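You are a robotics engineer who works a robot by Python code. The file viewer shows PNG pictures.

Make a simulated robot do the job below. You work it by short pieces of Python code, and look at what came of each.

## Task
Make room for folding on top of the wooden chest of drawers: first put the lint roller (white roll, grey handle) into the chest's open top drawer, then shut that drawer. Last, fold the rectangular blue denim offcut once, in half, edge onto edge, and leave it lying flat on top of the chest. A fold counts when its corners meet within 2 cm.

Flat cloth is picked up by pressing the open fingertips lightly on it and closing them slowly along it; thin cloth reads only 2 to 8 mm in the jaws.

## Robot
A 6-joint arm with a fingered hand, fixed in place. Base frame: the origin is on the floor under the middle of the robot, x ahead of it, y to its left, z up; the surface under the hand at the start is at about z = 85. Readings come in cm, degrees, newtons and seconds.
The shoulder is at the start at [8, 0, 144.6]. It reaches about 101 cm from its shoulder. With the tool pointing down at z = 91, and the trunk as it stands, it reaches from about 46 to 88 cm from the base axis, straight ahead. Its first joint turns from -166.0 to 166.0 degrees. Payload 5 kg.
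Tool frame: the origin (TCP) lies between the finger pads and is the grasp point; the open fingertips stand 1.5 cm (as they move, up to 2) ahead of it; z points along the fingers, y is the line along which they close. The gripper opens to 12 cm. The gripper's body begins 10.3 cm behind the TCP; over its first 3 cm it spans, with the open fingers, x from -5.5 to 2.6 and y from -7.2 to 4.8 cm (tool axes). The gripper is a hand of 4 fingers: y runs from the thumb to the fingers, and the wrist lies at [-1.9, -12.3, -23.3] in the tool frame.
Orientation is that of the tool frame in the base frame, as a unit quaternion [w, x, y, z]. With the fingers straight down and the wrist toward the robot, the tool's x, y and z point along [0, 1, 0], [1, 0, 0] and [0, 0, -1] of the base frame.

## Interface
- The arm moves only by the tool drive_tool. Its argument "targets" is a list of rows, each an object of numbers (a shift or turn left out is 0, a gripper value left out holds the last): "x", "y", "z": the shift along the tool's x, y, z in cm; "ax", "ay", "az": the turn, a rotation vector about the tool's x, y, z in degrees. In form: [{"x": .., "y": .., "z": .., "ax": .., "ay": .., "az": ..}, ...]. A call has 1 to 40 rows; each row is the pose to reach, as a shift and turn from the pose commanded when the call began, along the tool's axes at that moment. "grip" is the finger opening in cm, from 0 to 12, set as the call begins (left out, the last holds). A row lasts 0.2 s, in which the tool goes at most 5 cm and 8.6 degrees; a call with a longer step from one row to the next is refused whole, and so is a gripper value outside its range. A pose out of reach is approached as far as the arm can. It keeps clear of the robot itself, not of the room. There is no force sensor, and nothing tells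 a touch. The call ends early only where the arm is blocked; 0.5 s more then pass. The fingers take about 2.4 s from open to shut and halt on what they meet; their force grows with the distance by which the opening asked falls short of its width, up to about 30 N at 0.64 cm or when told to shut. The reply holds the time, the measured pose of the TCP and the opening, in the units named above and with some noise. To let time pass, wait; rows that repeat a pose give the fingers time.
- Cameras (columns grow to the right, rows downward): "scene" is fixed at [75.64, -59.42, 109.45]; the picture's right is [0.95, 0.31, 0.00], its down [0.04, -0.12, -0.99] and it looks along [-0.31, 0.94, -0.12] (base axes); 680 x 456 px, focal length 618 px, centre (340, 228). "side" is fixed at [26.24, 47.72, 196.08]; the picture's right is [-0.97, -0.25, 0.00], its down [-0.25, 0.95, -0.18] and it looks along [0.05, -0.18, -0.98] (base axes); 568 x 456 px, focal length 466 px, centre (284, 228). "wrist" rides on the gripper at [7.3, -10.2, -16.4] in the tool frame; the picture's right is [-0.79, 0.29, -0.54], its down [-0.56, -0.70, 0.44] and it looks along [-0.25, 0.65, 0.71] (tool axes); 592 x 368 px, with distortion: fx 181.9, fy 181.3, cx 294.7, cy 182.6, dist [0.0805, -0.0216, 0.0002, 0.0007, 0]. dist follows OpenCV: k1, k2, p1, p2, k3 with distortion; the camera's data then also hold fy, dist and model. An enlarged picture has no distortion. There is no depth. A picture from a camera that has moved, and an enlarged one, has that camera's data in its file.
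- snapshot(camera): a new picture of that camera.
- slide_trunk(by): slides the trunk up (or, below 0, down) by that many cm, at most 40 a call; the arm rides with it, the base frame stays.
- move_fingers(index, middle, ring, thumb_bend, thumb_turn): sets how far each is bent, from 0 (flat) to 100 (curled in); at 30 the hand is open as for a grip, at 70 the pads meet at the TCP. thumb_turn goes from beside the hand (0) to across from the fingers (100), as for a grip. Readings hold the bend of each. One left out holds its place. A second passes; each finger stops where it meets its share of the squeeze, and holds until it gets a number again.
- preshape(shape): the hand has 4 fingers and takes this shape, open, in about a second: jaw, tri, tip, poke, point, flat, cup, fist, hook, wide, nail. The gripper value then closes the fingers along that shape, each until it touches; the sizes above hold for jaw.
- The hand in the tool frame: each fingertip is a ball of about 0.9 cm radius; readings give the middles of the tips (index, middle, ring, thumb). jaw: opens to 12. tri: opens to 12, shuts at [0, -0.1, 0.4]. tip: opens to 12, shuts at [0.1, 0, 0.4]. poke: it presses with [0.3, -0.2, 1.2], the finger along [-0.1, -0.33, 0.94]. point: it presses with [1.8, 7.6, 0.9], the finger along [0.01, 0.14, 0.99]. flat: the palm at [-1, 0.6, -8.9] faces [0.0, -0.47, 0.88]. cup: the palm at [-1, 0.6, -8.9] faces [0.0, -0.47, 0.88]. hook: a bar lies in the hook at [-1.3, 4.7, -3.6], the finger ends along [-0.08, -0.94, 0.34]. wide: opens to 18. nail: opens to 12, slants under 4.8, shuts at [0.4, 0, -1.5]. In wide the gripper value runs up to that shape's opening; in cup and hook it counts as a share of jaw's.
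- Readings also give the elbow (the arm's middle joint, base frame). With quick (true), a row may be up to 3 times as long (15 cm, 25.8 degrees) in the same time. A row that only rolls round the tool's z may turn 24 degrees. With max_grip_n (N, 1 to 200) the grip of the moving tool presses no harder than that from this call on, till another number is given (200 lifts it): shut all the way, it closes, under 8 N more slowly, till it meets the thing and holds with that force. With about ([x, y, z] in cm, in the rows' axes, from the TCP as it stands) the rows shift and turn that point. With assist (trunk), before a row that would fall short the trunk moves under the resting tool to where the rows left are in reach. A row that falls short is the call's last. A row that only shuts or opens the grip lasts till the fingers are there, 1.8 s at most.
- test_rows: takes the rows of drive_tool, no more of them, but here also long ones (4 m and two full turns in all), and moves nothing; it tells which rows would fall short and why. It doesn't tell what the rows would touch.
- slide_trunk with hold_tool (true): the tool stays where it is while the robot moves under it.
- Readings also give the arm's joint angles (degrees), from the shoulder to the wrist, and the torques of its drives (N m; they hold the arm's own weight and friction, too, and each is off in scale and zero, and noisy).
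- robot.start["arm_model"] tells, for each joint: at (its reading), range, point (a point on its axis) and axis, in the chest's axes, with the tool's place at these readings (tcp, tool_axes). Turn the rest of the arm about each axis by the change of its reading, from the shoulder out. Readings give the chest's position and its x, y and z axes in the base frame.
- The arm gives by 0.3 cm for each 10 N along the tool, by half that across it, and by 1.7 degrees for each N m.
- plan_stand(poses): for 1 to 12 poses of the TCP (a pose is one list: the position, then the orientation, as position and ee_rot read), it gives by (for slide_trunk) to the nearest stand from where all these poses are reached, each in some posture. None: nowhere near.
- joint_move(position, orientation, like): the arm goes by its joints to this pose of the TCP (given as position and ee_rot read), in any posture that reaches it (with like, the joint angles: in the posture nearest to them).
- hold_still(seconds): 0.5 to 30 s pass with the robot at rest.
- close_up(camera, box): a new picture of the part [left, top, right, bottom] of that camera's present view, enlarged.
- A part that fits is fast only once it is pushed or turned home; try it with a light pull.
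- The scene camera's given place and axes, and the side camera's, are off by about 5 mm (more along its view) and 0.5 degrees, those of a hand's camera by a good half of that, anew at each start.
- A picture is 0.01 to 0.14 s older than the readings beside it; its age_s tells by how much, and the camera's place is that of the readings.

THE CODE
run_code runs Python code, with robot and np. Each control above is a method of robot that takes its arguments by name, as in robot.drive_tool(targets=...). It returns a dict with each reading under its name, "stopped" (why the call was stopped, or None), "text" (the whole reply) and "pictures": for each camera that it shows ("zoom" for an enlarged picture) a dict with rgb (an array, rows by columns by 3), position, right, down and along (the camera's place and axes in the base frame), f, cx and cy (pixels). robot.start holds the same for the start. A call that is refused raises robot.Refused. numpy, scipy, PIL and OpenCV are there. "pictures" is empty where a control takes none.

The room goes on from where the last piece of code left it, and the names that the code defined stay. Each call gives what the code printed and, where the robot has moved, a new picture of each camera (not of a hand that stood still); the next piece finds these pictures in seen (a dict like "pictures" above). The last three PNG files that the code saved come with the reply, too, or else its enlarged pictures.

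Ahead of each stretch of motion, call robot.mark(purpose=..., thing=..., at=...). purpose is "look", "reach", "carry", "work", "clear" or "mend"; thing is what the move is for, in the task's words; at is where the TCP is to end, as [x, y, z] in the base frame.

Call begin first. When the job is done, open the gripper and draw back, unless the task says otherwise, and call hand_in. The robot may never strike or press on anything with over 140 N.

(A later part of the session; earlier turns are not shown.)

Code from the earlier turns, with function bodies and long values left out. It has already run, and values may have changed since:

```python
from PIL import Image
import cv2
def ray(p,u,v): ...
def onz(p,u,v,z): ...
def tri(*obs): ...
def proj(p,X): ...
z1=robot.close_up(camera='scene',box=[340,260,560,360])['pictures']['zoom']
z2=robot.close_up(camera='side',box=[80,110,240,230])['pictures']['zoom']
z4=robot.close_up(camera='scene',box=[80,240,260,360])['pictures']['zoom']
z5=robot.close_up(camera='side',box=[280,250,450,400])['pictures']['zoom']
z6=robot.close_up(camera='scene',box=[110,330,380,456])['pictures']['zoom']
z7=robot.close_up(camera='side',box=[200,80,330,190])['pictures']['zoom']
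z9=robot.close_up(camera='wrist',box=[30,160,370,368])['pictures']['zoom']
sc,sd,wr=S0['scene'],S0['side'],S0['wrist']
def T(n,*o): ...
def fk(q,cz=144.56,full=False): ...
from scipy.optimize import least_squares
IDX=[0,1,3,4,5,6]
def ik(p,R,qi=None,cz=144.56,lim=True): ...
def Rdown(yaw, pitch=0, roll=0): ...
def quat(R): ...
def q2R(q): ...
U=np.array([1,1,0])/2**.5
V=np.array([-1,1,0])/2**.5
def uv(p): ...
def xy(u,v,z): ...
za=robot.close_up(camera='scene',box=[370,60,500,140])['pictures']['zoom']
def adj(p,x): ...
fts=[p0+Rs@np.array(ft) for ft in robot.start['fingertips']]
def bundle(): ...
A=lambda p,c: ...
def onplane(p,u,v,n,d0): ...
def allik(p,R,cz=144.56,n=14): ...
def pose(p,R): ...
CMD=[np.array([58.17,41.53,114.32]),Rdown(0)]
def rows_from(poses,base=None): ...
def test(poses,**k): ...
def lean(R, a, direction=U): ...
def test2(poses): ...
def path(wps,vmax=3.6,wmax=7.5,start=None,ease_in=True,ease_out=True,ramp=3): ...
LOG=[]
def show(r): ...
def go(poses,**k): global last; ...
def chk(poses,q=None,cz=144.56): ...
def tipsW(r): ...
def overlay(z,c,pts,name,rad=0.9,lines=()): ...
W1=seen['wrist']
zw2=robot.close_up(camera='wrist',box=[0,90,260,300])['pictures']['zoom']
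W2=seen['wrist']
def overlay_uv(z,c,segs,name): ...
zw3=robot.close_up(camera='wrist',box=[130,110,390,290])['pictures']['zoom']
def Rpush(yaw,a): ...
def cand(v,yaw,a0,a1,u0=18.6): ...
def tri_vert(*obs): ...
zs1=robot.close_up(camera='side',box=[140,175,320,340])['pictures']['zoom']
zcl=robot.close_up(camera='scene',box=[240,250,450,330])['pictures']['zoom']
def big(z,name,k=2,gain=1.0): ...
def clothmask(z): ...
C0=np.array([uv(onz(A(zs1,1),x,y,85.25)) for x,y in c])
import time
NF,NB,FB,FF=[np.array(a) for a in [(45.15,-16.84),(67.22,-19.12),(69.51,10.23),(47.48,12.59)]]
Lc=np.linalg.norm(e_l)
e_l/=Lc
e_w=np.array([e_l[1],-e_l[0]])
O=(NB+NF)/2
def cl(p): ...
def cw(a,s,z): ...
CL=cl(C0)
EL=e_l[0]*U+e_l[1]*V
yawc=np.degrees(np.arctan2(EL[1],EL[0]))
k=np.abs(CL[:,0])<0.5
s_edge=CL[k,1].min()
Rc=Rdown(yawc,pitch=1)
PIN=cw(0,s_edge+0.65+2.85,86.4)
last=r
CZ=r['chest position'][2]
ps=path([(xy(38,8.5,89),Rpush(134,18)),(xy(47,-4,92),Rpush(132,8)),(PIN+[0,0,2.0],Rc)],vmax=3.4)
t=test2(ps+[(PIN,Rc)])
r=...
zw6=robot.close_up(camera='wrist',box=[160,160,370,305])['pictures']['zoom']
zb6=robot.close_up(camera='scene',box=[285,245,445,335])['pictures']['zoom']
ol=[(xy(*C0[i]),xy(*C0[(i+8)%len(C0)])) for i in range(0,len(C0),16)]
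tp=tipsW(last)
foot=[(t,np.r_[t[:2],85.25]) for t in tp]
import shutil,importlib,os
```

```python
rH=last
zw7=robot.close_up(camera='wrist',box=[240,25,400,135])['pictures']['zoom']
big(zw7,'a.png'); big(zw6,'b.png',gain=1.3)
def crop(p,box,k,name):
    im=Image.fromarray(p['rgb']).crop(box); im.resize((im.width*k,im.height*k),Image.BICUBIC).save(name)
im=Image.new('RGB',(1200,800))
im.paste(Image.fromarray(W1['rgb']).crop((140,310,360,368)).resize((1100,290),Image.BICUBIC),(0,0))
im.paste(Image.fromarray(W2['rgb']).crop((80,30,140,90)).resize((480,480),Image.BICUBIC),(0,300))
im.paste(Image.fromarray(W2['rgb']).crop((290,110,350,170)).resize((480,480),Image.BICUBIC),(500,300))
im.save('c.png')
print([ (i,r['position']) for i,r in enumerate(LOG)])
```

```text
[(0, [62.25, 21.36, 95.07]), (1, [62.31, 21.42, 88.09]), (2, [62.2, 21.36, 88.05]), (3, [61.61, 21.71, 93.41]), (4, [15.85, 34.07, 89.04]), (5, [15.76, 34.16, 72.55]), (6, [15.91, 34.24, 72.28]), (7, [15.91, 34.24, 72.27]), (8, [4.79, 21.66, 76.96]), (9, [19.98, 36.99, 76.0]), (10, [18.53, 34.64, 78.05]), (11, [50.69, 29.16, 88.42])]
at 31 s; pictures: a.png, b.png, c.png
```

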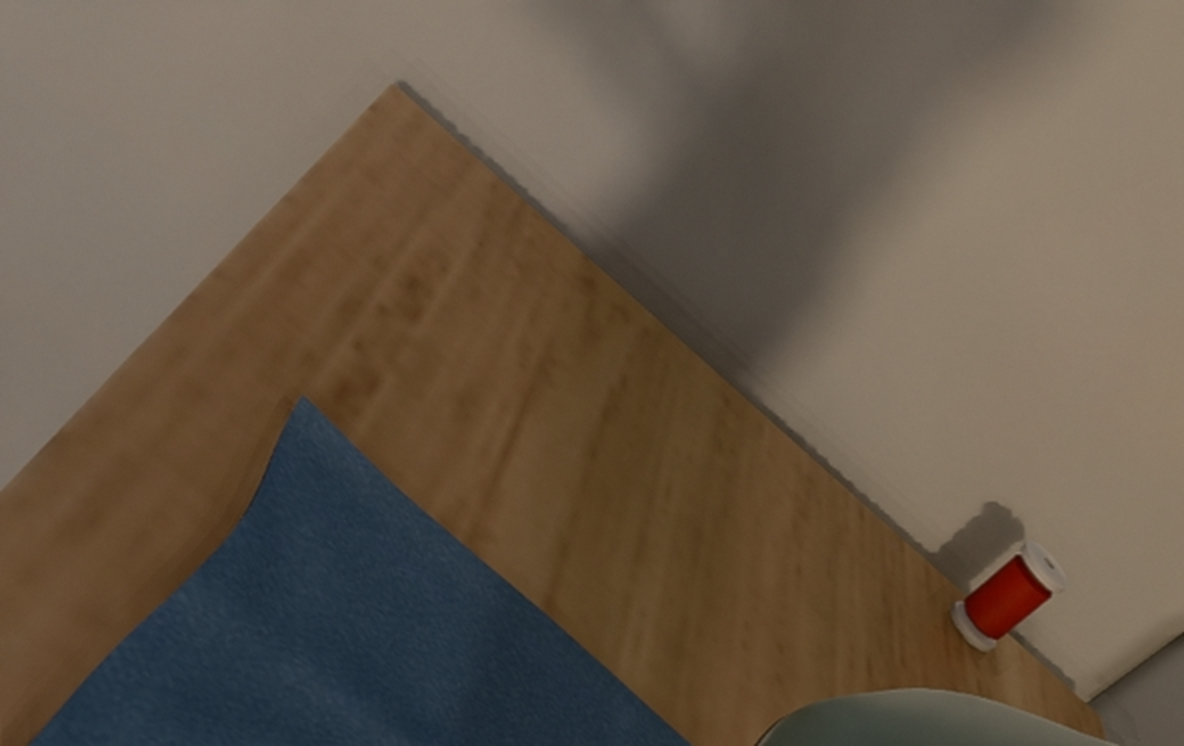

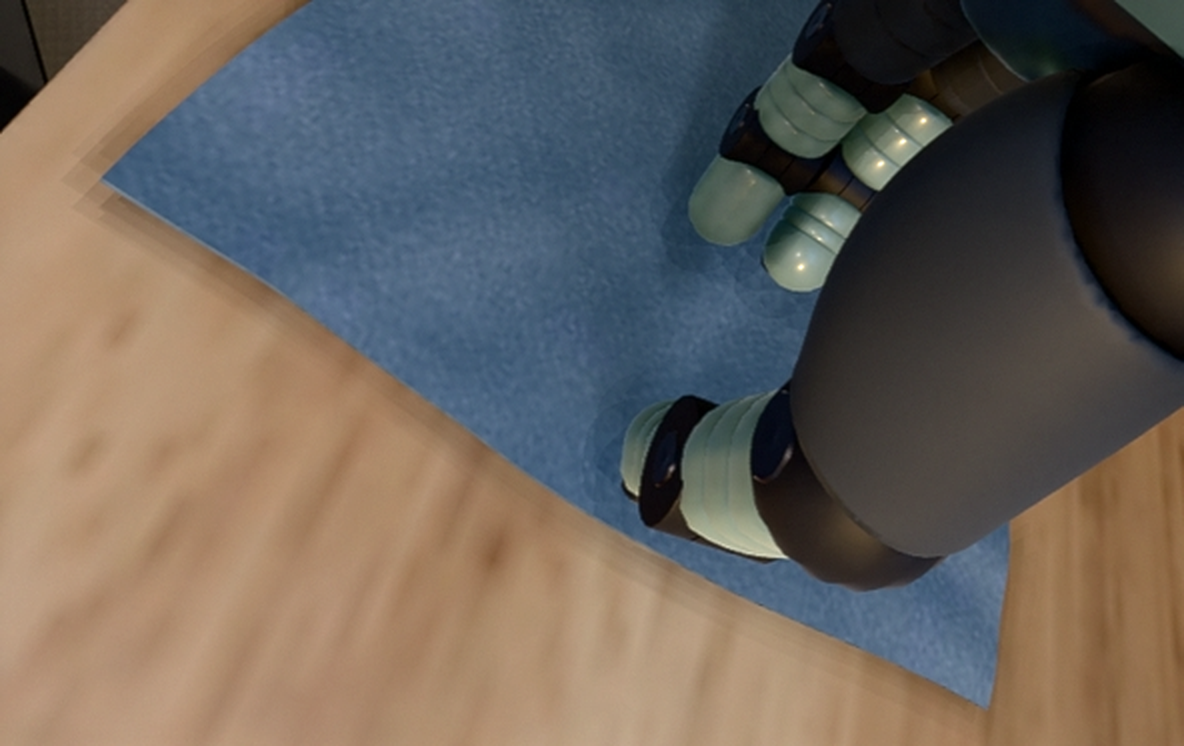

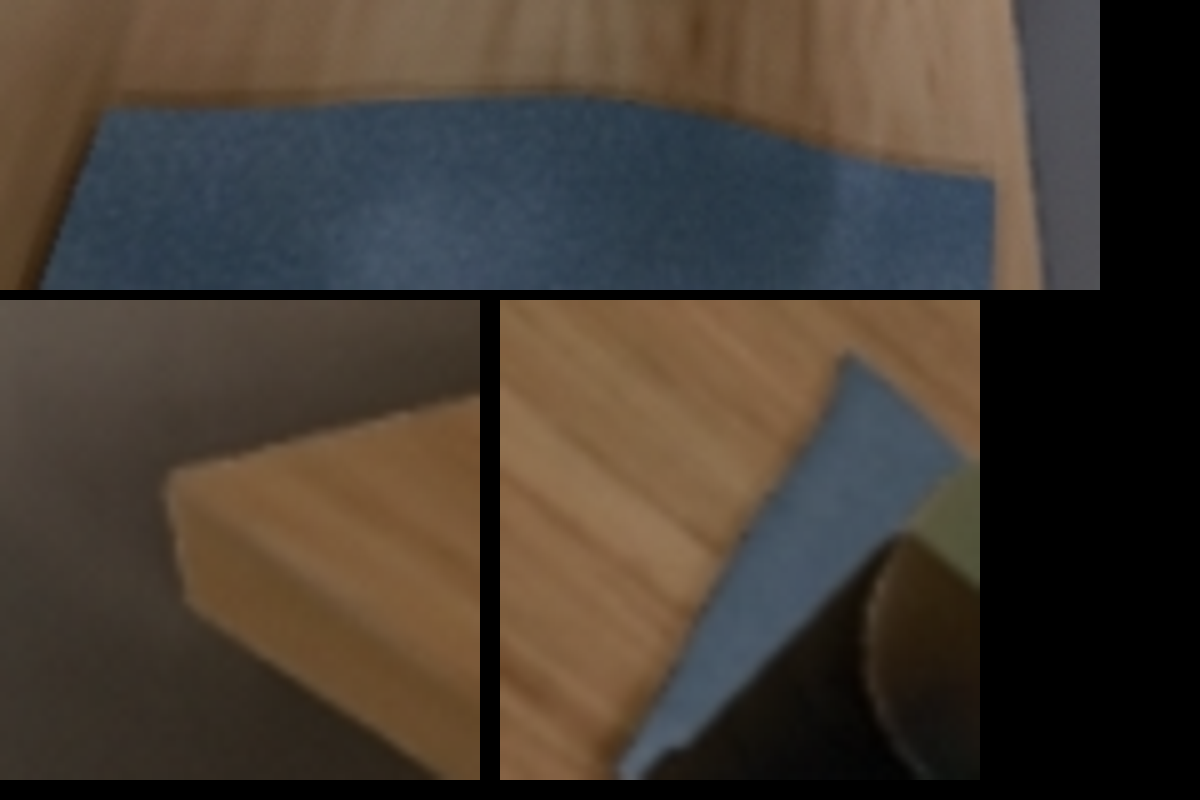

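```python
def adjw(p,x):
    B=np.array([p['right'],p['down'],p['along']]).T
    return adj(p,np.r_[B@x[:3],B@x[3:6]])
def AD(p,c,C): return adjw(p,C[2]) if c==2 else adj(p,C[c])
OBS={
'tfn':[(0,z6,593,212),(1,z7,79,180),(2,z9,532,320)],
'tff':[(0,z4,429,71),(1,z5,308,412),(2,zw7,398/2,81/2),(2,W2,80+163/8,30+173/8)],
'tbn':[(0,sc,615.5,315.5),(1,sd,55,212),(2,z9,429,43)],
'dno':[(0,z6,174,329),(1,z7,355,69)],
'dni':[(0,z6,215,322),(1,z7,334,81)],
'dfo':[(0,z4,91,146),(1,z5,495,265)],
'dfi':[(0,z4,124,144),(1,z5,478,276)],
'hole':[(0,z1,121,216),(1,z2,413,190),(2,z9,488,285)],
'cff':[(0,zcl,64/2,374/2),(1,zs1,938/2,650/2),(2,zw7,302/2,395/2),(2,zw2,1113/2,286/2)],
'cfb':[(0,zcl,788/2,333/2),(1,zs1,456/2,875/2),(2,z9,52,300),(2,W2,290+349/8,110+49/8),(2,zw3,445,12)][:4],
'cnf':[(0,zb6,138/2,688/2),(1,zs1,639/2,45/2),(2,zw6,102/2,178/2),(2,W1,140+995/5,310+180/5)],
'cnb':[(0,zb6,1314/2,587/2),(1,zs1,174/2,252/2),(2,zw6,990/2,709/2),(2,W1,140+104/5,310+108/5),(2,z9,390,190)],
'spool':[(0,zcl,646/2,82/2),(2,zw7,1048/2,562/2)],
}
tH=tipsW(rH); tP=tipsW(LOG[9])
KNOWN=[(0,za,115,330,fts[3],5),(0,za,549,313,fts[2],5),(0,zb6,585/2,428/2,tH[0],3),(0,zb6,703/2,420/2,tH[1],3),(2,zw6,726/2,207/2,tH[0],3),(2,zw6,800/2,255/2,tH[1],3),(1,zs1,1010/2,508/2,tP[3],4)]
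def bundle2():
    names=list(OBS)
    X0=np.array([tri(*[(o[1],o[2],o[3]) for o in OBS[n]])[0] for n in names])
    def f(x,verbose=False):
        C=x[:18].reshape(3,6); X=dict(zip(names,x[18:].reshape(-1,3))); r=[]
        for n in names:
            for c,p,u,v in OBS[n]:
                dist=np.linalg.norm(X[n]-p['position'])
                sig=np.hypot(0.8,p['f']*0.0007) if c!=2 else np.hypot(0.7,p['f']*np.hypot(0.002,0.07/dist))
                e=(proj(AD(p,c,C),X[n])-[u,v]); r+=list(e/sig)
                if verbose and np.linalg.norm(e/sig)>1.5: print(n,c,e,sig)
        for c,p,u,v,Xk,s in KNOWN:
            e=proj(AD(p,c,C),Xk)-[u,v]; r+=list(e/s)
            if verbose: print('known',c,e)
        r+=list(C[0]/[.4,.6,.4,.4,.4,.4])+list(C[1]/[.4,.4,.7,.4,.4,.4])+list(C[2]/[.3,.3,.4,.3,.3,.3])
        r+=[(X['tfn'][2]-X['tff'][2])/.05,(X['tfn'][2]-X['tbn'][2])/.05,(X['dno'][2]-X['dfo'][2])/.05,(X['tfn'][2]-85)/.5]
        return np.array(r)
    r=least_squares(f,np.r_[np.zeros(18),X0.ravel()],loss='soft_l1'); f(r.x,True)
    return r.x[:18].reshape(3,6),dict(zip(names,r.x[18:].reshape(-1,3))),r
CC2,XX2,res=bundle2(); print(CC2,res.cost)
for n,X in XX2.items(): print(n,uv(X),cl(uv(X)))
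A=lambda p,c: AD(p,c,CC2)
for pt in [(290,298),(450,418),(600,520),(700,575),(850,648)]: print(cl(uv(onz(A(zw6,2),pt[0]/2,pt[1]/2,85.25))))
```

```text
cnf 2 [-1.42 -0.09] 0.8654761952072907
known 0 [1.03 1.61]
known 0 [0.52 2.84]
known 0 [ 0.39 -0.42]
known 0 [-0.82  0.09]
known 2 [ 1.42 -1.82]
known 2 [2.39 1.47]
known 1 [-0.75  1.95]
[[ 0.16 -0.1  -0.33 -0.1  -0.34  0.05]
 [ 0.03 -0.07  0.27  0.18  0.07 -0.14]
 [ 0.1  -0.16  0.12 -0.04  0.23 -0.16]] 9.516203100525434
tfn [ 43.06 -34.38  85.12] [-11.8  -17.38]
tff [43.03 39.41 85.13] [-17.61  56.18]
tbn [ 87.98 -34.3   85.11] [ 32.98 -13.78]
dno [ 24.22 -33.14  82.58] [-30.68 -17.62]
dni [ 25.89 -33.15  82.59] [-29.01 -17.5 ]
dfo [24.21 38.09 82.58] [-36.26  53.39]
dfi [25.87 38.11 82.54] [-34.61  53.54]
hole [ 51.77 -27.05  88.75] [-3.69 -9.39]
cff [47.08 12.4  85.56] [-11.46  29.58]
cfb [69.41 10.19 85.33] [10.98 29.12]
cnf [ 44.82 -17.19  85.63] [-11.4  -0.1]
cnb [ 67.04 -19.44  85.42] [10.94 -0.61]
spool [77.93 36.9  89.36] [17.38 56.41]
[-7.54 -0.19]
[-3.7 -0.7]
[ 0.06 -1.03]
[ 2.65 -1.04]
[ 6.82 -0.86]
at 31 s; pictures: none, as the robot has not moved
```

```python
def torque_map(r):
    q=np.array(r['joint angles']); cz=r['chest position'][2]; p,R=fk(q,cz); J=[]
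    for i in IDX:
        qq=q.copy(); qq[i]+=0.01; J.append((fk(qq,cz)[0]-p)/100/np.radians(0.01))
    return np.array(J)
PIN=cw(-0.25,-1.03+0.65+2.85,86.42)
r=go(path([(PIN,Rc)],vmax=1.0,ramp=2))
J=torque_map(r); dt=(np.array(r['joint torques'])-np.array(rH['joint torques']))[IDX]
print('dtq',dt,'Jz',J[:,2],'F~',np.linalg.lstsq(-J,dt,rcond=None)[0])
zb7=robot.close_up(camera='scene',box=[320,265,420,332])['pictures']['zoom']
zw8=robot.close_up(camera='wrist',box=[220,170,360,290])['pictures']['zoom']
```

```text
stopped None t 31.7 pos [50.71, 28.76, 86.67] uv [ 56.19 -15.52  86.67] w 3.64
 err [0.06 0.03 0.25] rot [-0.02 -0.01 -0.01]
 q [-21.3, 28.3, 0.0, 56.6, 35.8, -97.6, -108.4] tq [-0.1, 18.87, -0.05, 2.77, 0.93, -0.12, -0.24]
 tips [[0.9, 2.8, 0.46], [-1.41, 2.76, 0.5], [-3.6, 2.93, 0.01], [0.01, -2.84, 0.34]] bend [57.0, 57.0, 57.0, 58.0, 100.0] chest z 150.69
dtq [ 0.19 -1.5  -0.74 -0.52  0.18 -0.08] Jz [-0.    0.5   0.27  0.11 -0.05  0.01] F~ [-0.27  0.34  3.1 ]
at 32 s; pictures: scene, wrist, side, 116_zoom.png, 117_zoom.png
```

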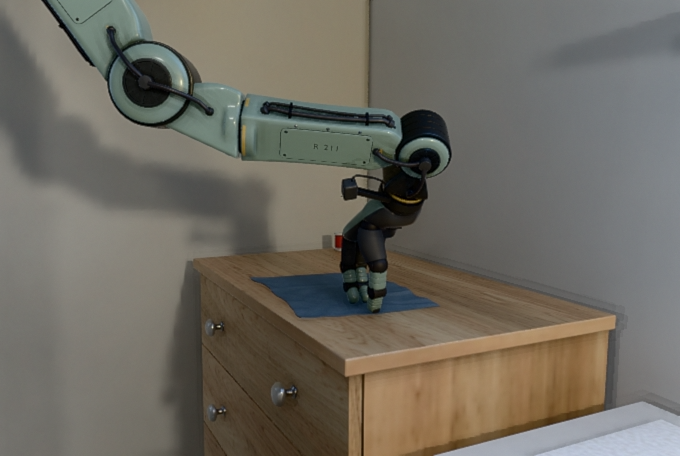

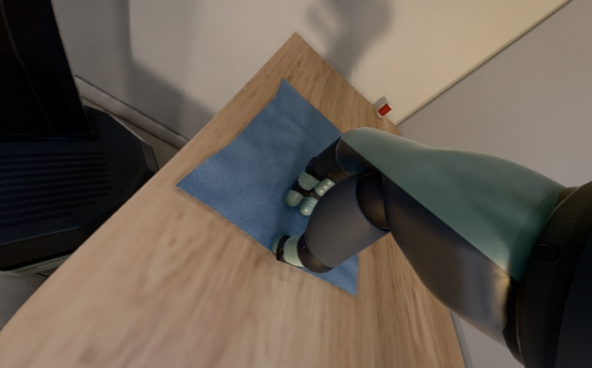

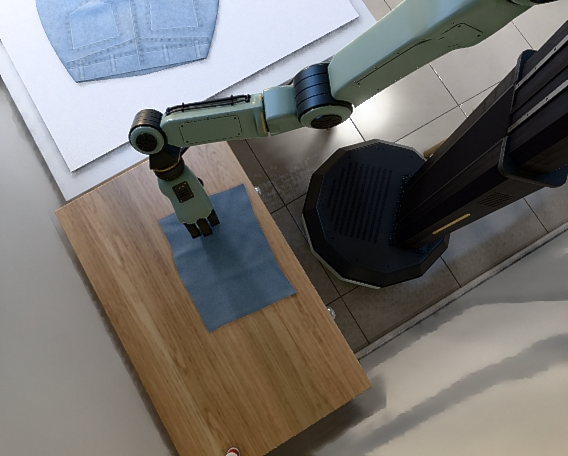

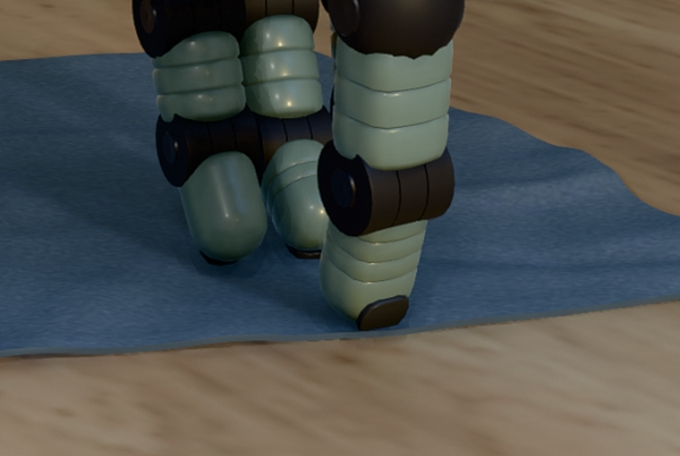

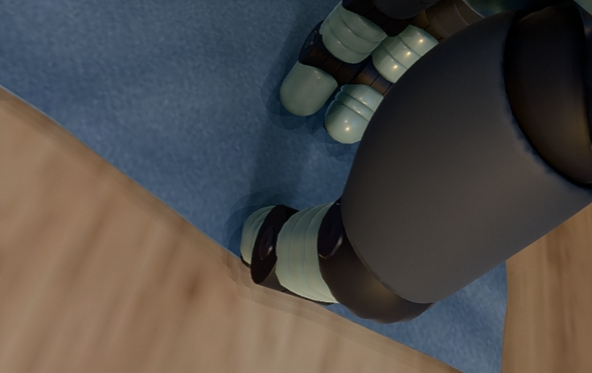

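```python
robot.mark(purpose='reach',thing='blue denim offcut',at=[float(a) for a in PIN])
r=go([(PIN,Rc)],grip=0,max_grip_n=7)
dt=(np.array(r['joint torques'])-np.array(rH['joint torques']))[IDX]
print('F~',np.linalg.lstsq(-J,dt,rcond=None)[0])
zb7=robot.close_up(camera='scene',box=[290,245,445,335])['pictures']['zoom']
zw8=robot.close_up(camera='wrist',box=[170,150,380,305])['pictures']['zoom']
big(zb7,'a.png',gain=1.4); big(zw8,'b.png',gain=1.4)
```

```text
stopped None t 33.0 pos [50.72, 28.72, 86.64] uv [ 56.17 -15.56  86.64] w 0.11
 err [ 0.07 -0.01  0.22] rot [-0.09 -0.16 -0.01]
 q [-21.3, 28.3, 0.0, 56.7, 35.8, -97.6, -108.4] tq [-0.46, 19.36, -0.06, 2.04, 1.28, -0.22, -0.24]
 tips [[0.81, 0.77, 0.46], [-1.56, 1.14, 0.51], [-3.69, 0.87, 0.08], [-0.05, -1.3, 0.47]] bend [70.0, 68.0, 70.0, 68.0, 100.0] chest z 150.68
F~ [ 0.07 -0.4   2.84]
at 34 s; pictures: scene, wrist, side, a.png, b.png
```

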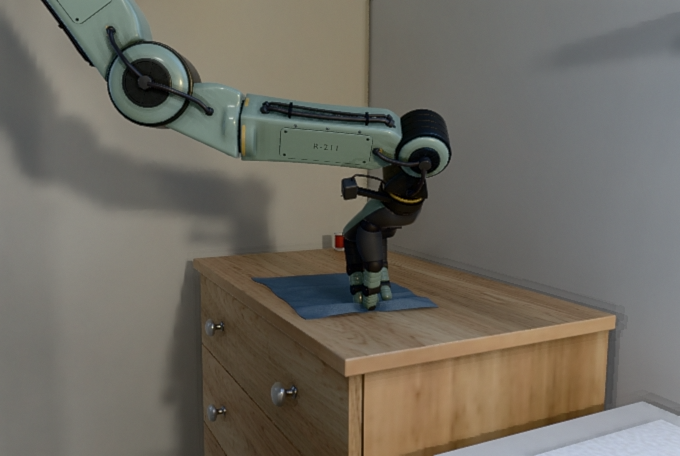

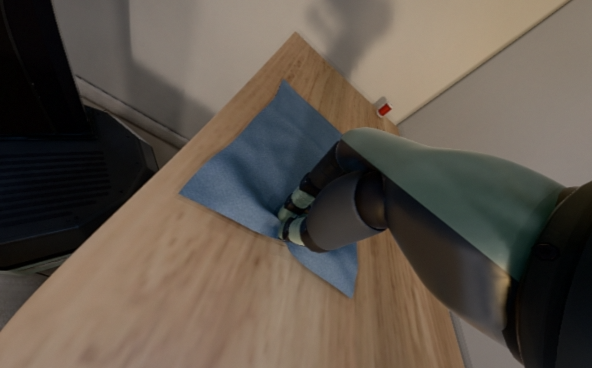

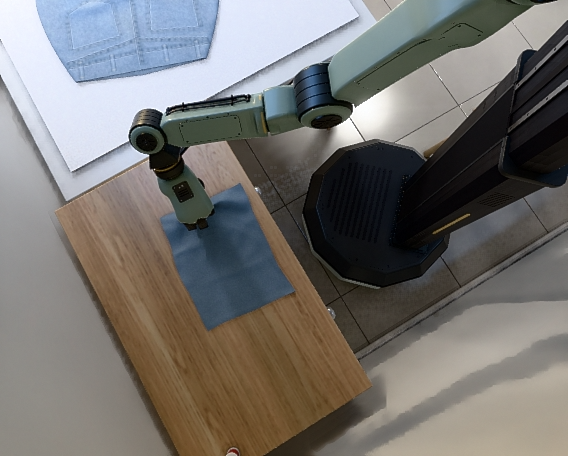

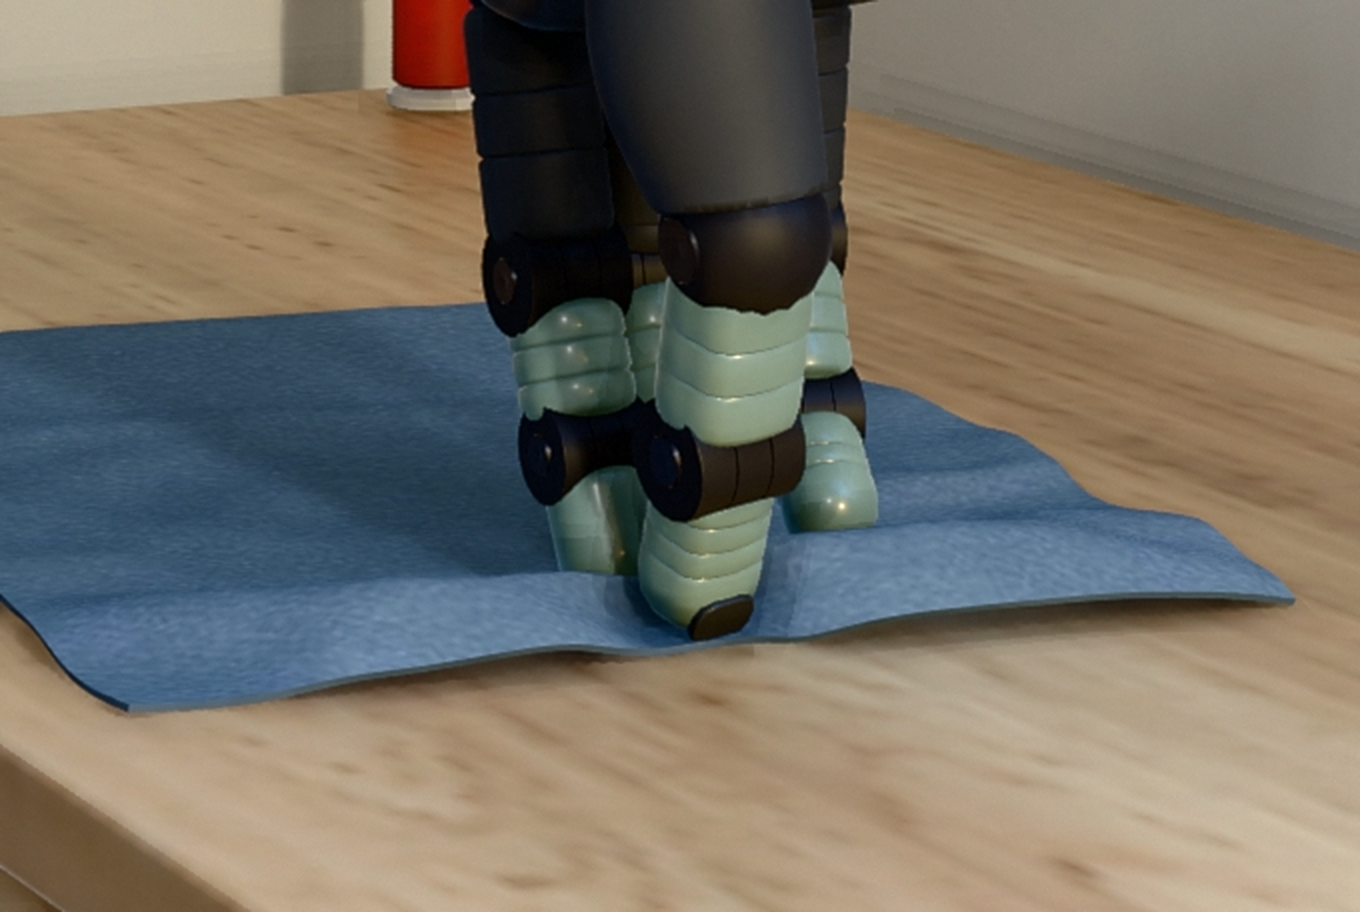

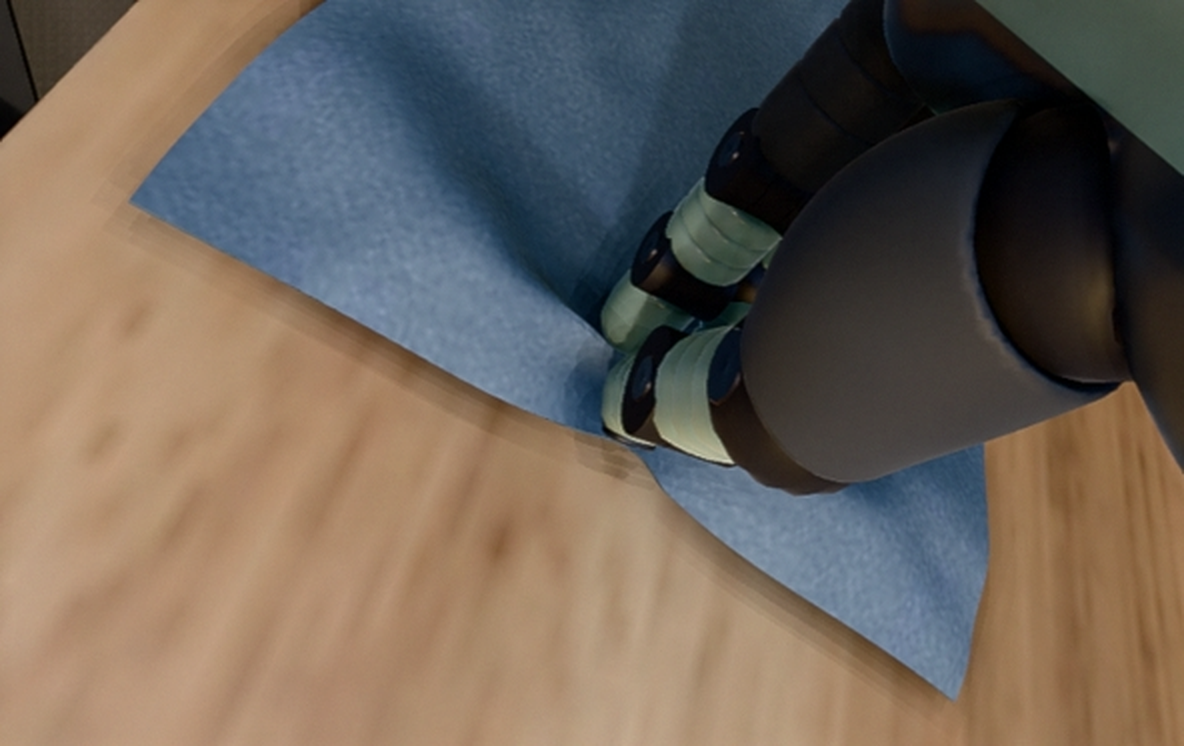

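```python
zb8=robot.close_up(camera='scene',box=[335,275,405,322])['pictures']['zoom']
zw9=robot.close_up(camera='wrist',box=[245,195,335,255])['pictures']['zoom']
zs2=robot.close_up(camera='side',box=[140,175,320,340])['pictures']['zoom']
big(zb8,'a.png',gain=1.5); big(zw9,'b.png',gain=1.8)
def outline(z,c=1,zz=85.35):
    m=clothmask(z); k=max(cv2.findContours(m,cv2.RETR_EXTERNAL,cv2.CHAIN_APPROX_NONE)[0],key=len)[:,0]
    Z=A(z,c); return cl(np.array([uv(onz(Z,x,y,zz)) for x,y in k]))
def report(Cc):
    for n,d in dict(near_front=(-1,-1),near_back=(1,-1),far_back=(1,1),far_front=(-1,1)).items(): print(n,Cc[np.argmax(Cc@d)],end='; ')
    print()
    for a in (-8,-4,0,4,8):
        k=np.abs(Cc[:,0]-a)<0.3; print(a,(Cc[k,1].min().round(2),Cc[k,1].max().round(2)),end=' ')
    print()
report(outline(zs1)); report(outline(zs2))
```

```text
near_front [-11.25  -0.03]; near_back [10.91 -0.57]; far_back [10.89 28.85]; far_front [-11.24  29.48]; 
-8 (np.float64(-0.24), np.float64(29.34)) -4 (np.float64(-0.71), np.float64(29.32)) 0 (np.float64(-1.1), np.float64(29.22)) 4 (np.float64(-1.0), np.float64(28.9)) 8 (np.float64(-0.74), np.float64(28.76)) 
near_front [-10.53  -0.39]; near_back [10.38 -0.91]; far_back [10.98 28.44]; far_front [-11.12  29.14]; 
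-8 (np.float64(-0.29), np.float64(28.96)) -4 (np.float64(-0.19), np.float64(28.9)) 0 (np.float64(3.71), np.float64(28.77)) 4 (np.float64(5.05), np.float64(28.45)) 8 (np.float64(-1.06), np.float64(28.28))
at 34 s; pictures: a.png, b.png
```

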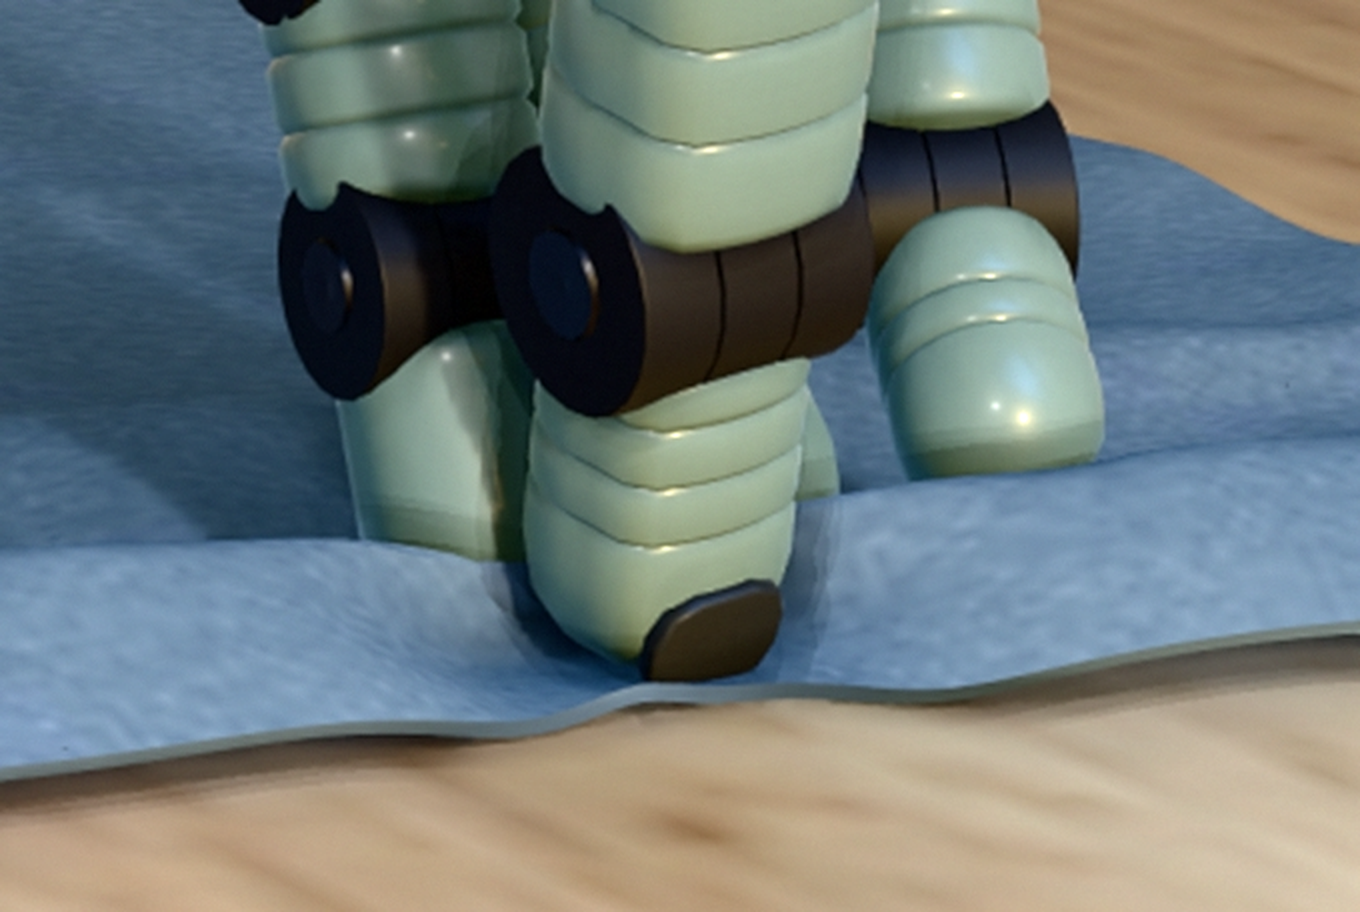

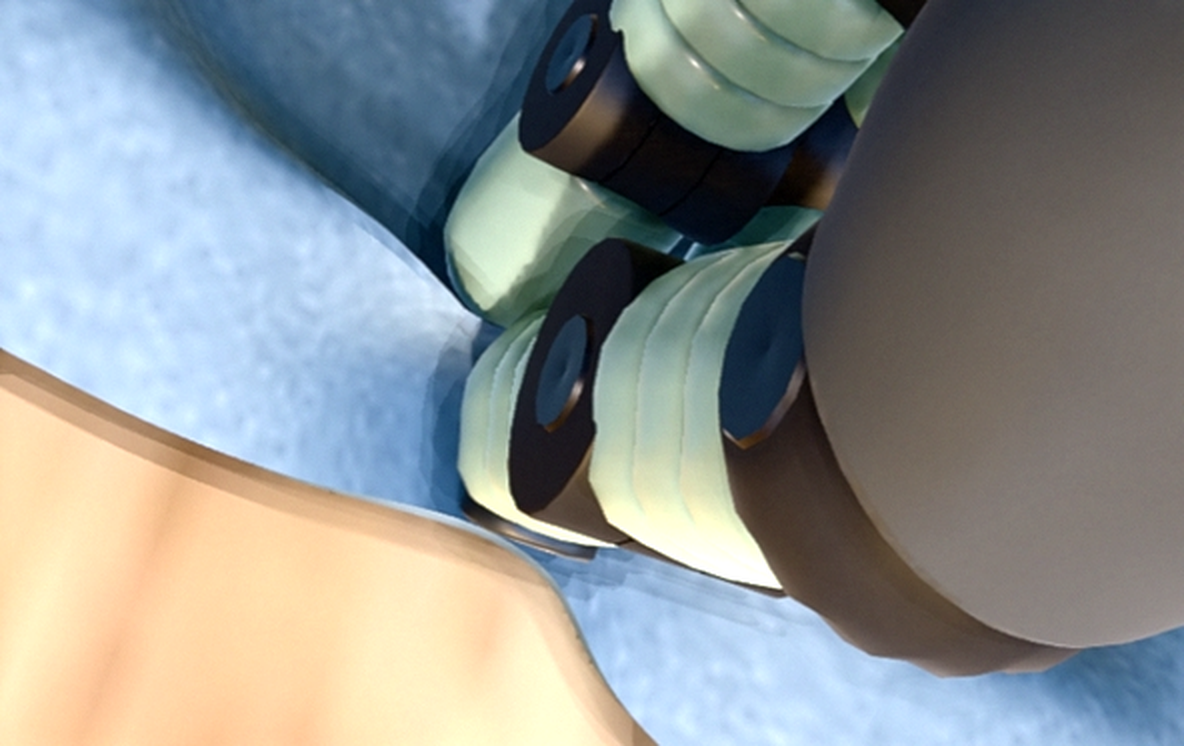

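```python
robot.mark(purpose='work',thing='blue denim offcut',at=[float(a) for a in cw(-0.15,26,87.5)])
s0=cl(uv(PIN))[1]
ps=[(PIN,Rc)]+path([(cw(-0.25,s0+0.3,88.2),Rc),(cw(-0.25,s0+1.5,90.8),Rdown(yawc,pitch=0))],vmax=1.2,ramp=3)
r=go(ps,max_grip_n=20)
zb7=robot.close_up(camera='scene',box=[250,225,450,345])['pictures']['zoom']
zw8=robot.close_up(camera='wrist',box=[150,120,400,320])['pictures']['zoom']
big(zb7,'a.png',gain=1.4); big(zw8,'b.png',gain=1.4)
```

```text
stopped None t 35.9 pos [49.58, 29.87, 90.69] uv [ 56.18 -13.94  90.69] w 0.0
 err [-0.09 -0.   -0.11] rot [-0.15  0.07 -0.01]
 q [-23.2, 26.2, 0.0, 67.6, 36.1, -103.5, -101.7] tq [-0.08, 20.55, -0.01, 3.13, 1.36, -0.31, -0.2]
 tips [[1.05, 0.48, 0.65], [-1.4, 0.46, 0.45], [-3.65, 0.26, 0.08], [0.15, -0.6, 0.37]] bend [69.0, 71.0, 71.0, 70.0, 100.0] chest z 150.68
at 36 s; pictures: scene, wrist, side, a.png, b.png
```

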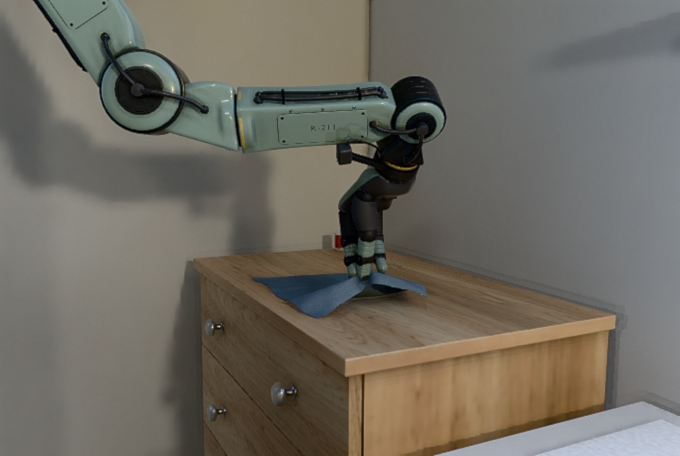

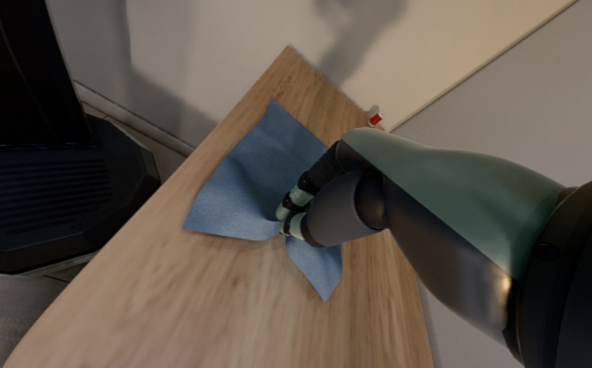

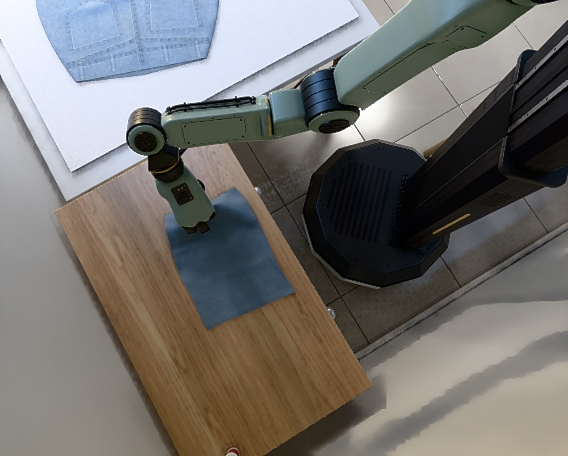

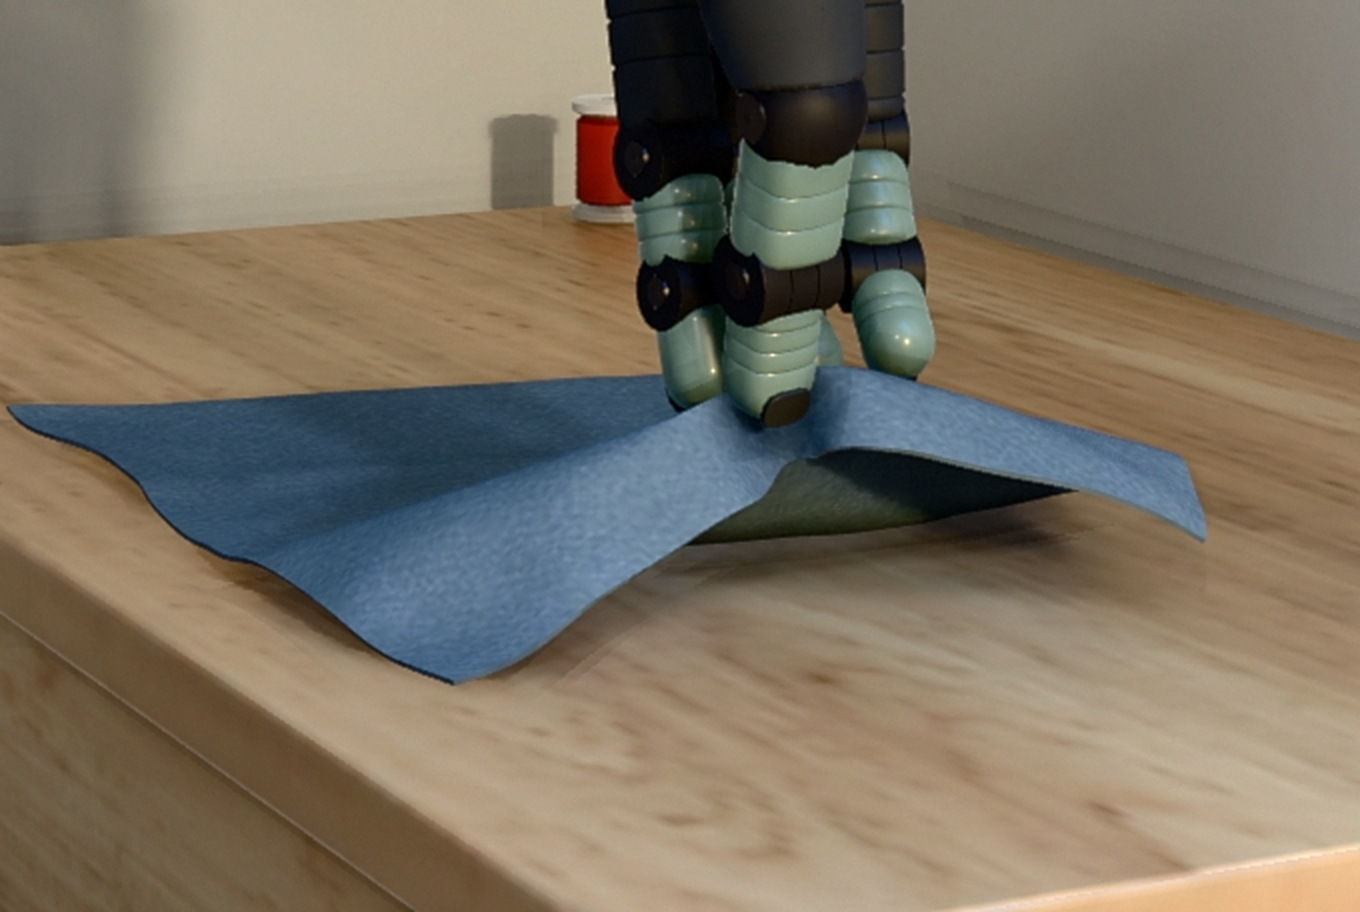

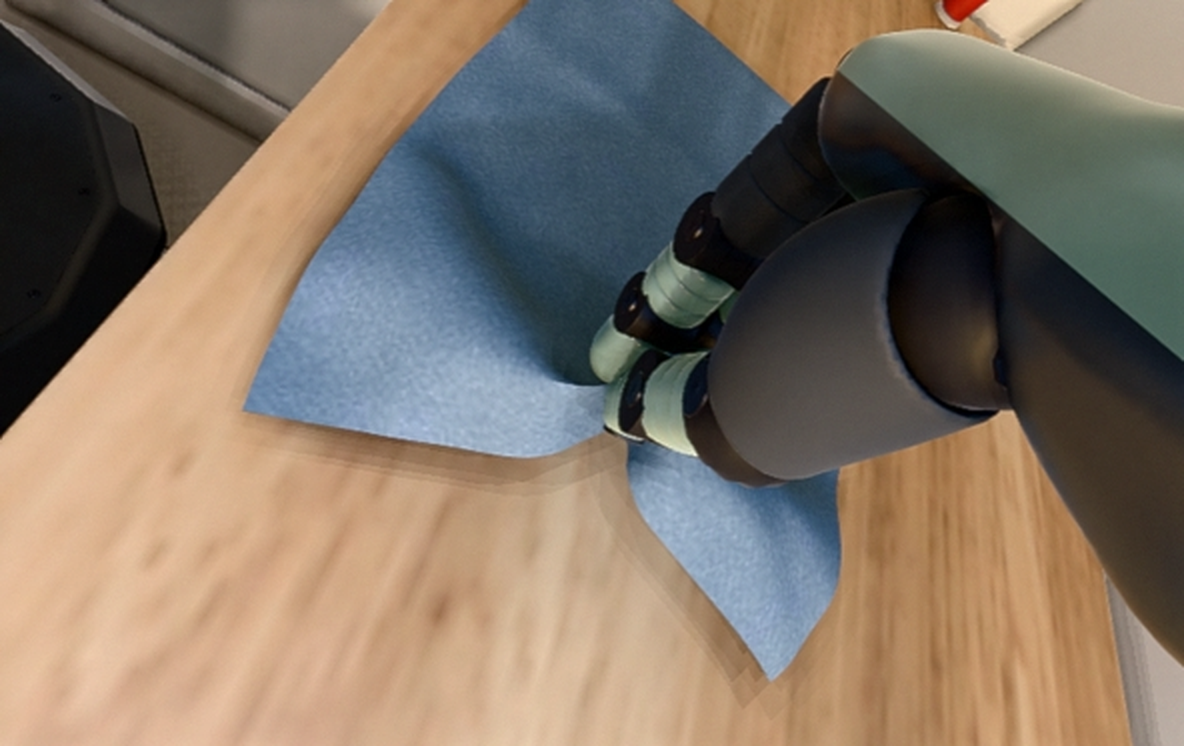

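```python
def cl3(X): return np.r_[cl(uv(X)),X[2]-85.12]
for n,a,b in [('NF',(455,684),(245,411)),('NB',(1205,541),(771,681)),('edge mid',(795,461),(615,432))]:
    X,e=tri((A(zb7,0),a[0]/2,a[1]/2),(A(zw8,2),b[0]/2,b[1]/2)); print(n,cl3(X),np.round(e,2))
print('tcp',cl3(np.array(last['position'])))
src='''
import numpy as np, scipy.sparse as sp, cv2
from scipy.spatial import cKDTree
class Cloth:
    def __init__(s,lg,na=15,ns=21,W=22.2,L=29.5,shear=0.3,mu=0.6,s0=-0.8):
        s.na,s.ns=na,ns; ha,hs=W/(na-1),L/(ns-1); s.hs=hs
        a,b=np.meshgrid(np.linspace(-W/2,W/2,na),np.linspace(0,L,ns),indexing='ij')
        s.m=np.c_[a.ravel(),b.ravel()]; s.x=np.c_[a.ravel(),b.ravel()+s0,np.full(a.size,0.1)]; s.v=np.zeros_like(s.x)
        I=np.arange(na*ns).reshape(na,ns); s.I=I; n=na*ns
        E=[(I[:-1].ravel(),I[1:].ravel(),1.),(I[:,:-1].ravel(),I[:,1:].ravel(),1.),(I[:-1,:-1].ravel(),I[1:,1:].ravel(),shear),(I[1:,:-1].ravel(),I[:-1,1:].ravel(),shear)]
        i=np.concatenate([e[0] for e in E]); j=np.concatenate([e[1] for e in E]); s.k=np.concatenate([np.full(len(e[0]),e[2]) for e in E])*(1100/1.5)**2
        s.G=sp.csr_matrix((np.r_[np.ones(len(i)),-np.ones(len(i))],(np.r_[np.arange(len(i)),np.arange(len(i))],np.r_[i,j])),shape=(len(i),n)); s.Gt=s.G.T.tocsr()
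        s.l0=np.linalg.norm(s.G@s.x,axis=1)
        D=lambda n,o: sp.csr_matrix(np.diff(np.eye(n),o,axis=0))
        Baa=sp.kron(D(na,2),sp.eye(ns))/ha**2; Bss=sp.kron(sp.eye(na),D(ns,2))/hs**2; Bas=sp.kron(D(na,1),D(ns,1))/ha/hs
        s.K=((Baa.T@Baa+Bss.T@Bss+2*Bas.T@Bas)*981*lg**3).tocsr()
        s.mu=mu; s.dt=6e-4; s.pins=None; s.n=0
    def step(s,T,pin=None,damp=6.,balls=None):
        N=int(T/s.dt)
        for it in range(N):
            t=(it+1)/N
            d=s.G@s.x; l=np.sqrt((d*d).sum(1)); dn=d/l[:,None]; dv=((s.G@s.v)*dn).sum(1)
            f=-(s.Gt@(dn*(s.k*(l-s.l0+1.5e-4*dv))[:,None]))-s.K@(s.x+1.5e-3*s.v)
            f[:,2]-=981; f-=damp*s.v
            s.v+=f*s.dt
            # floor: table, or the lower layer for the flap
            h=np.where((s.m[:,1]<11.5)&(s.x[:,1]>13),0.4,0.1)
            pen=h-(s.x[:,2]+s.v[:,2]*s.dt); c=pen>0
            if c.any():
                dvn=np.minimum(pen[c]/s.dt,np.maximum(-s.v[c,2],0)+3); s.v[c,2]+=dvn
                vt=s.v[c,:2]; sp_=np.sqrt((vt*vt).sum(1))+1e-9
                s.v[c,:2]=vt*np.maximum(0,1-s.mu*dvn/sp_)[:,None]
            if balls is not None:
                for cb,rb in balls(t):
                    dd=s.x-cb; r=np.sqrt((dd*dd).sum(1)); c=r<rb
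                    if c.any(): s.v[c]+=dd[c]/r[c,None]*((rb-r[c])*1e5*s.dt)[:,None]
            if pin is not None:
                idx,P=pin(t); s.v[idx]=(P-s.x[idx])/s.dt
            s.x+=s.v*s.dt
    def corners(s): return s.x[[s.I[0,0],s.I[-1,0],s.I[0,-1],s.I[-1,-1]]]
    def draw(s,sc=9):
        im=np.full((int(sc*28+sc*16),int(sc*42),3),255,np.uint8); X=s.x.reshape(s.na,s.ns,3)
        f1=lambda P: np.c_[(P[:,1]+5)*sc,(P[:,0]+14)*sc].astype(np.int32); f2=lambda P: np.c_[(P[:,1]+5)*sc,(43-P[:,2])*sc].astype(np.int32)
        for j in range(s.ns-1,-1,-1): cv2.polylines(im,[f1(X[:,j])],False,(255,0,0) if j==0 else (int(220-10*j),120,int(10*j)),1)
        for i in (0,s.na//2,s.na-1): cv2.polylines(im,[f1(X[i])],False,(0,0,0),1)
        for i,c in ((0,(0,160,0)),(3,(150,150,150)),(s.na//2,(0,0,0))): cv2.polylines(im,[f2(X[i])],False,c,1)
        cv2.polylines(im,[f2(X[:,0])],False,(255,0,0),1)
        return im
'''
exec(src)
def handpts(s,z,lean_,loc):
    # loc: (along y, height above tcp) in the upright hand; lean_>0 turns the fingers back toward -s
    c,sn=np.cos(np.radians(lean_)),np.sin(np.radians(lean_))
    return np.c_[np.zeros(len(loc)),s+c*loc[:,0]+sn*loc[:,1],z-sn*loc[:,0]+c*loc[:,1]]
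LOC=np.array([[-0.75,-1.6],[0,-0.35],[0.75,-1.6]])
def start_sim(lg,**k):
    C=Cloth(lg,**k); idx=C.I[7,1:4]; P0=C.x[idx].copy(); P1=handpts(2.45,1.7,0,LOC)
    C.step(0.4,lambda t:(idx,P0+(P1-P0)*t+np.array([[0,0,0],[0,0,1.],[0,0,0]])*0.9*(np.sqrt(t)-t)))
    C.step(0.8,lambda t:(idx,handpts(2.45+1.5*t*t,1.7+3.9*t,0,LOC)))
    C.step(0.5,lambda t:(idx,handpts(3.95,5.6,0,LOC))); C.idx=idx; C.pose=np.array([3.95,5.6,0.])
    return C
t0=time.time(); SIM={}
for lg in (1.5,2.0,2.5,3.0):
    SIM[lg]=C=start_sim(lg); print(lg,C.corners().round(1).tolist(),round(time.time()-t0,1))
Image.fromarray(np.hstack([C.draw() for C in SIM.values()])).save('a.png')
```

```text
NF [-9.08 -0.06  0.09] [0.06 0.06]
NB [ 8.84 -0.27  1.63] [0.03 0.03]
edge mid [0.18 3.4  3.38] [0.19 0.19]
tcp [-0.32  4.03  5.57]
1.5 [[-8.6, -0.7, 0.1], [8.6, -0.7, 0.1], [-11.1, 28.7, 0.1], [11.1, 28.7, 0.1]] 1.3
2.0 [[-8.9, -0.8, 0.1], [8.9, -0.8, 0.1], [-11.1, 28.7, 0.1], [11.1, 28.7, 0.1]] 2.7
2.5 [[-9.1, -0.8, 0.1], [9.1, -0.8, 0.1], [-11.1, 28.7, 0.1], [11.1, 28.7, 0.1]] 4.0
3.0 [[-9.1, -0.9, 0.1], [9.1, -0.9, 0.1], [-11.1, 28.7, 0.1], [11.1, 28.7, 0.1]] 5.3
at 36 s; pictures: a.png
```

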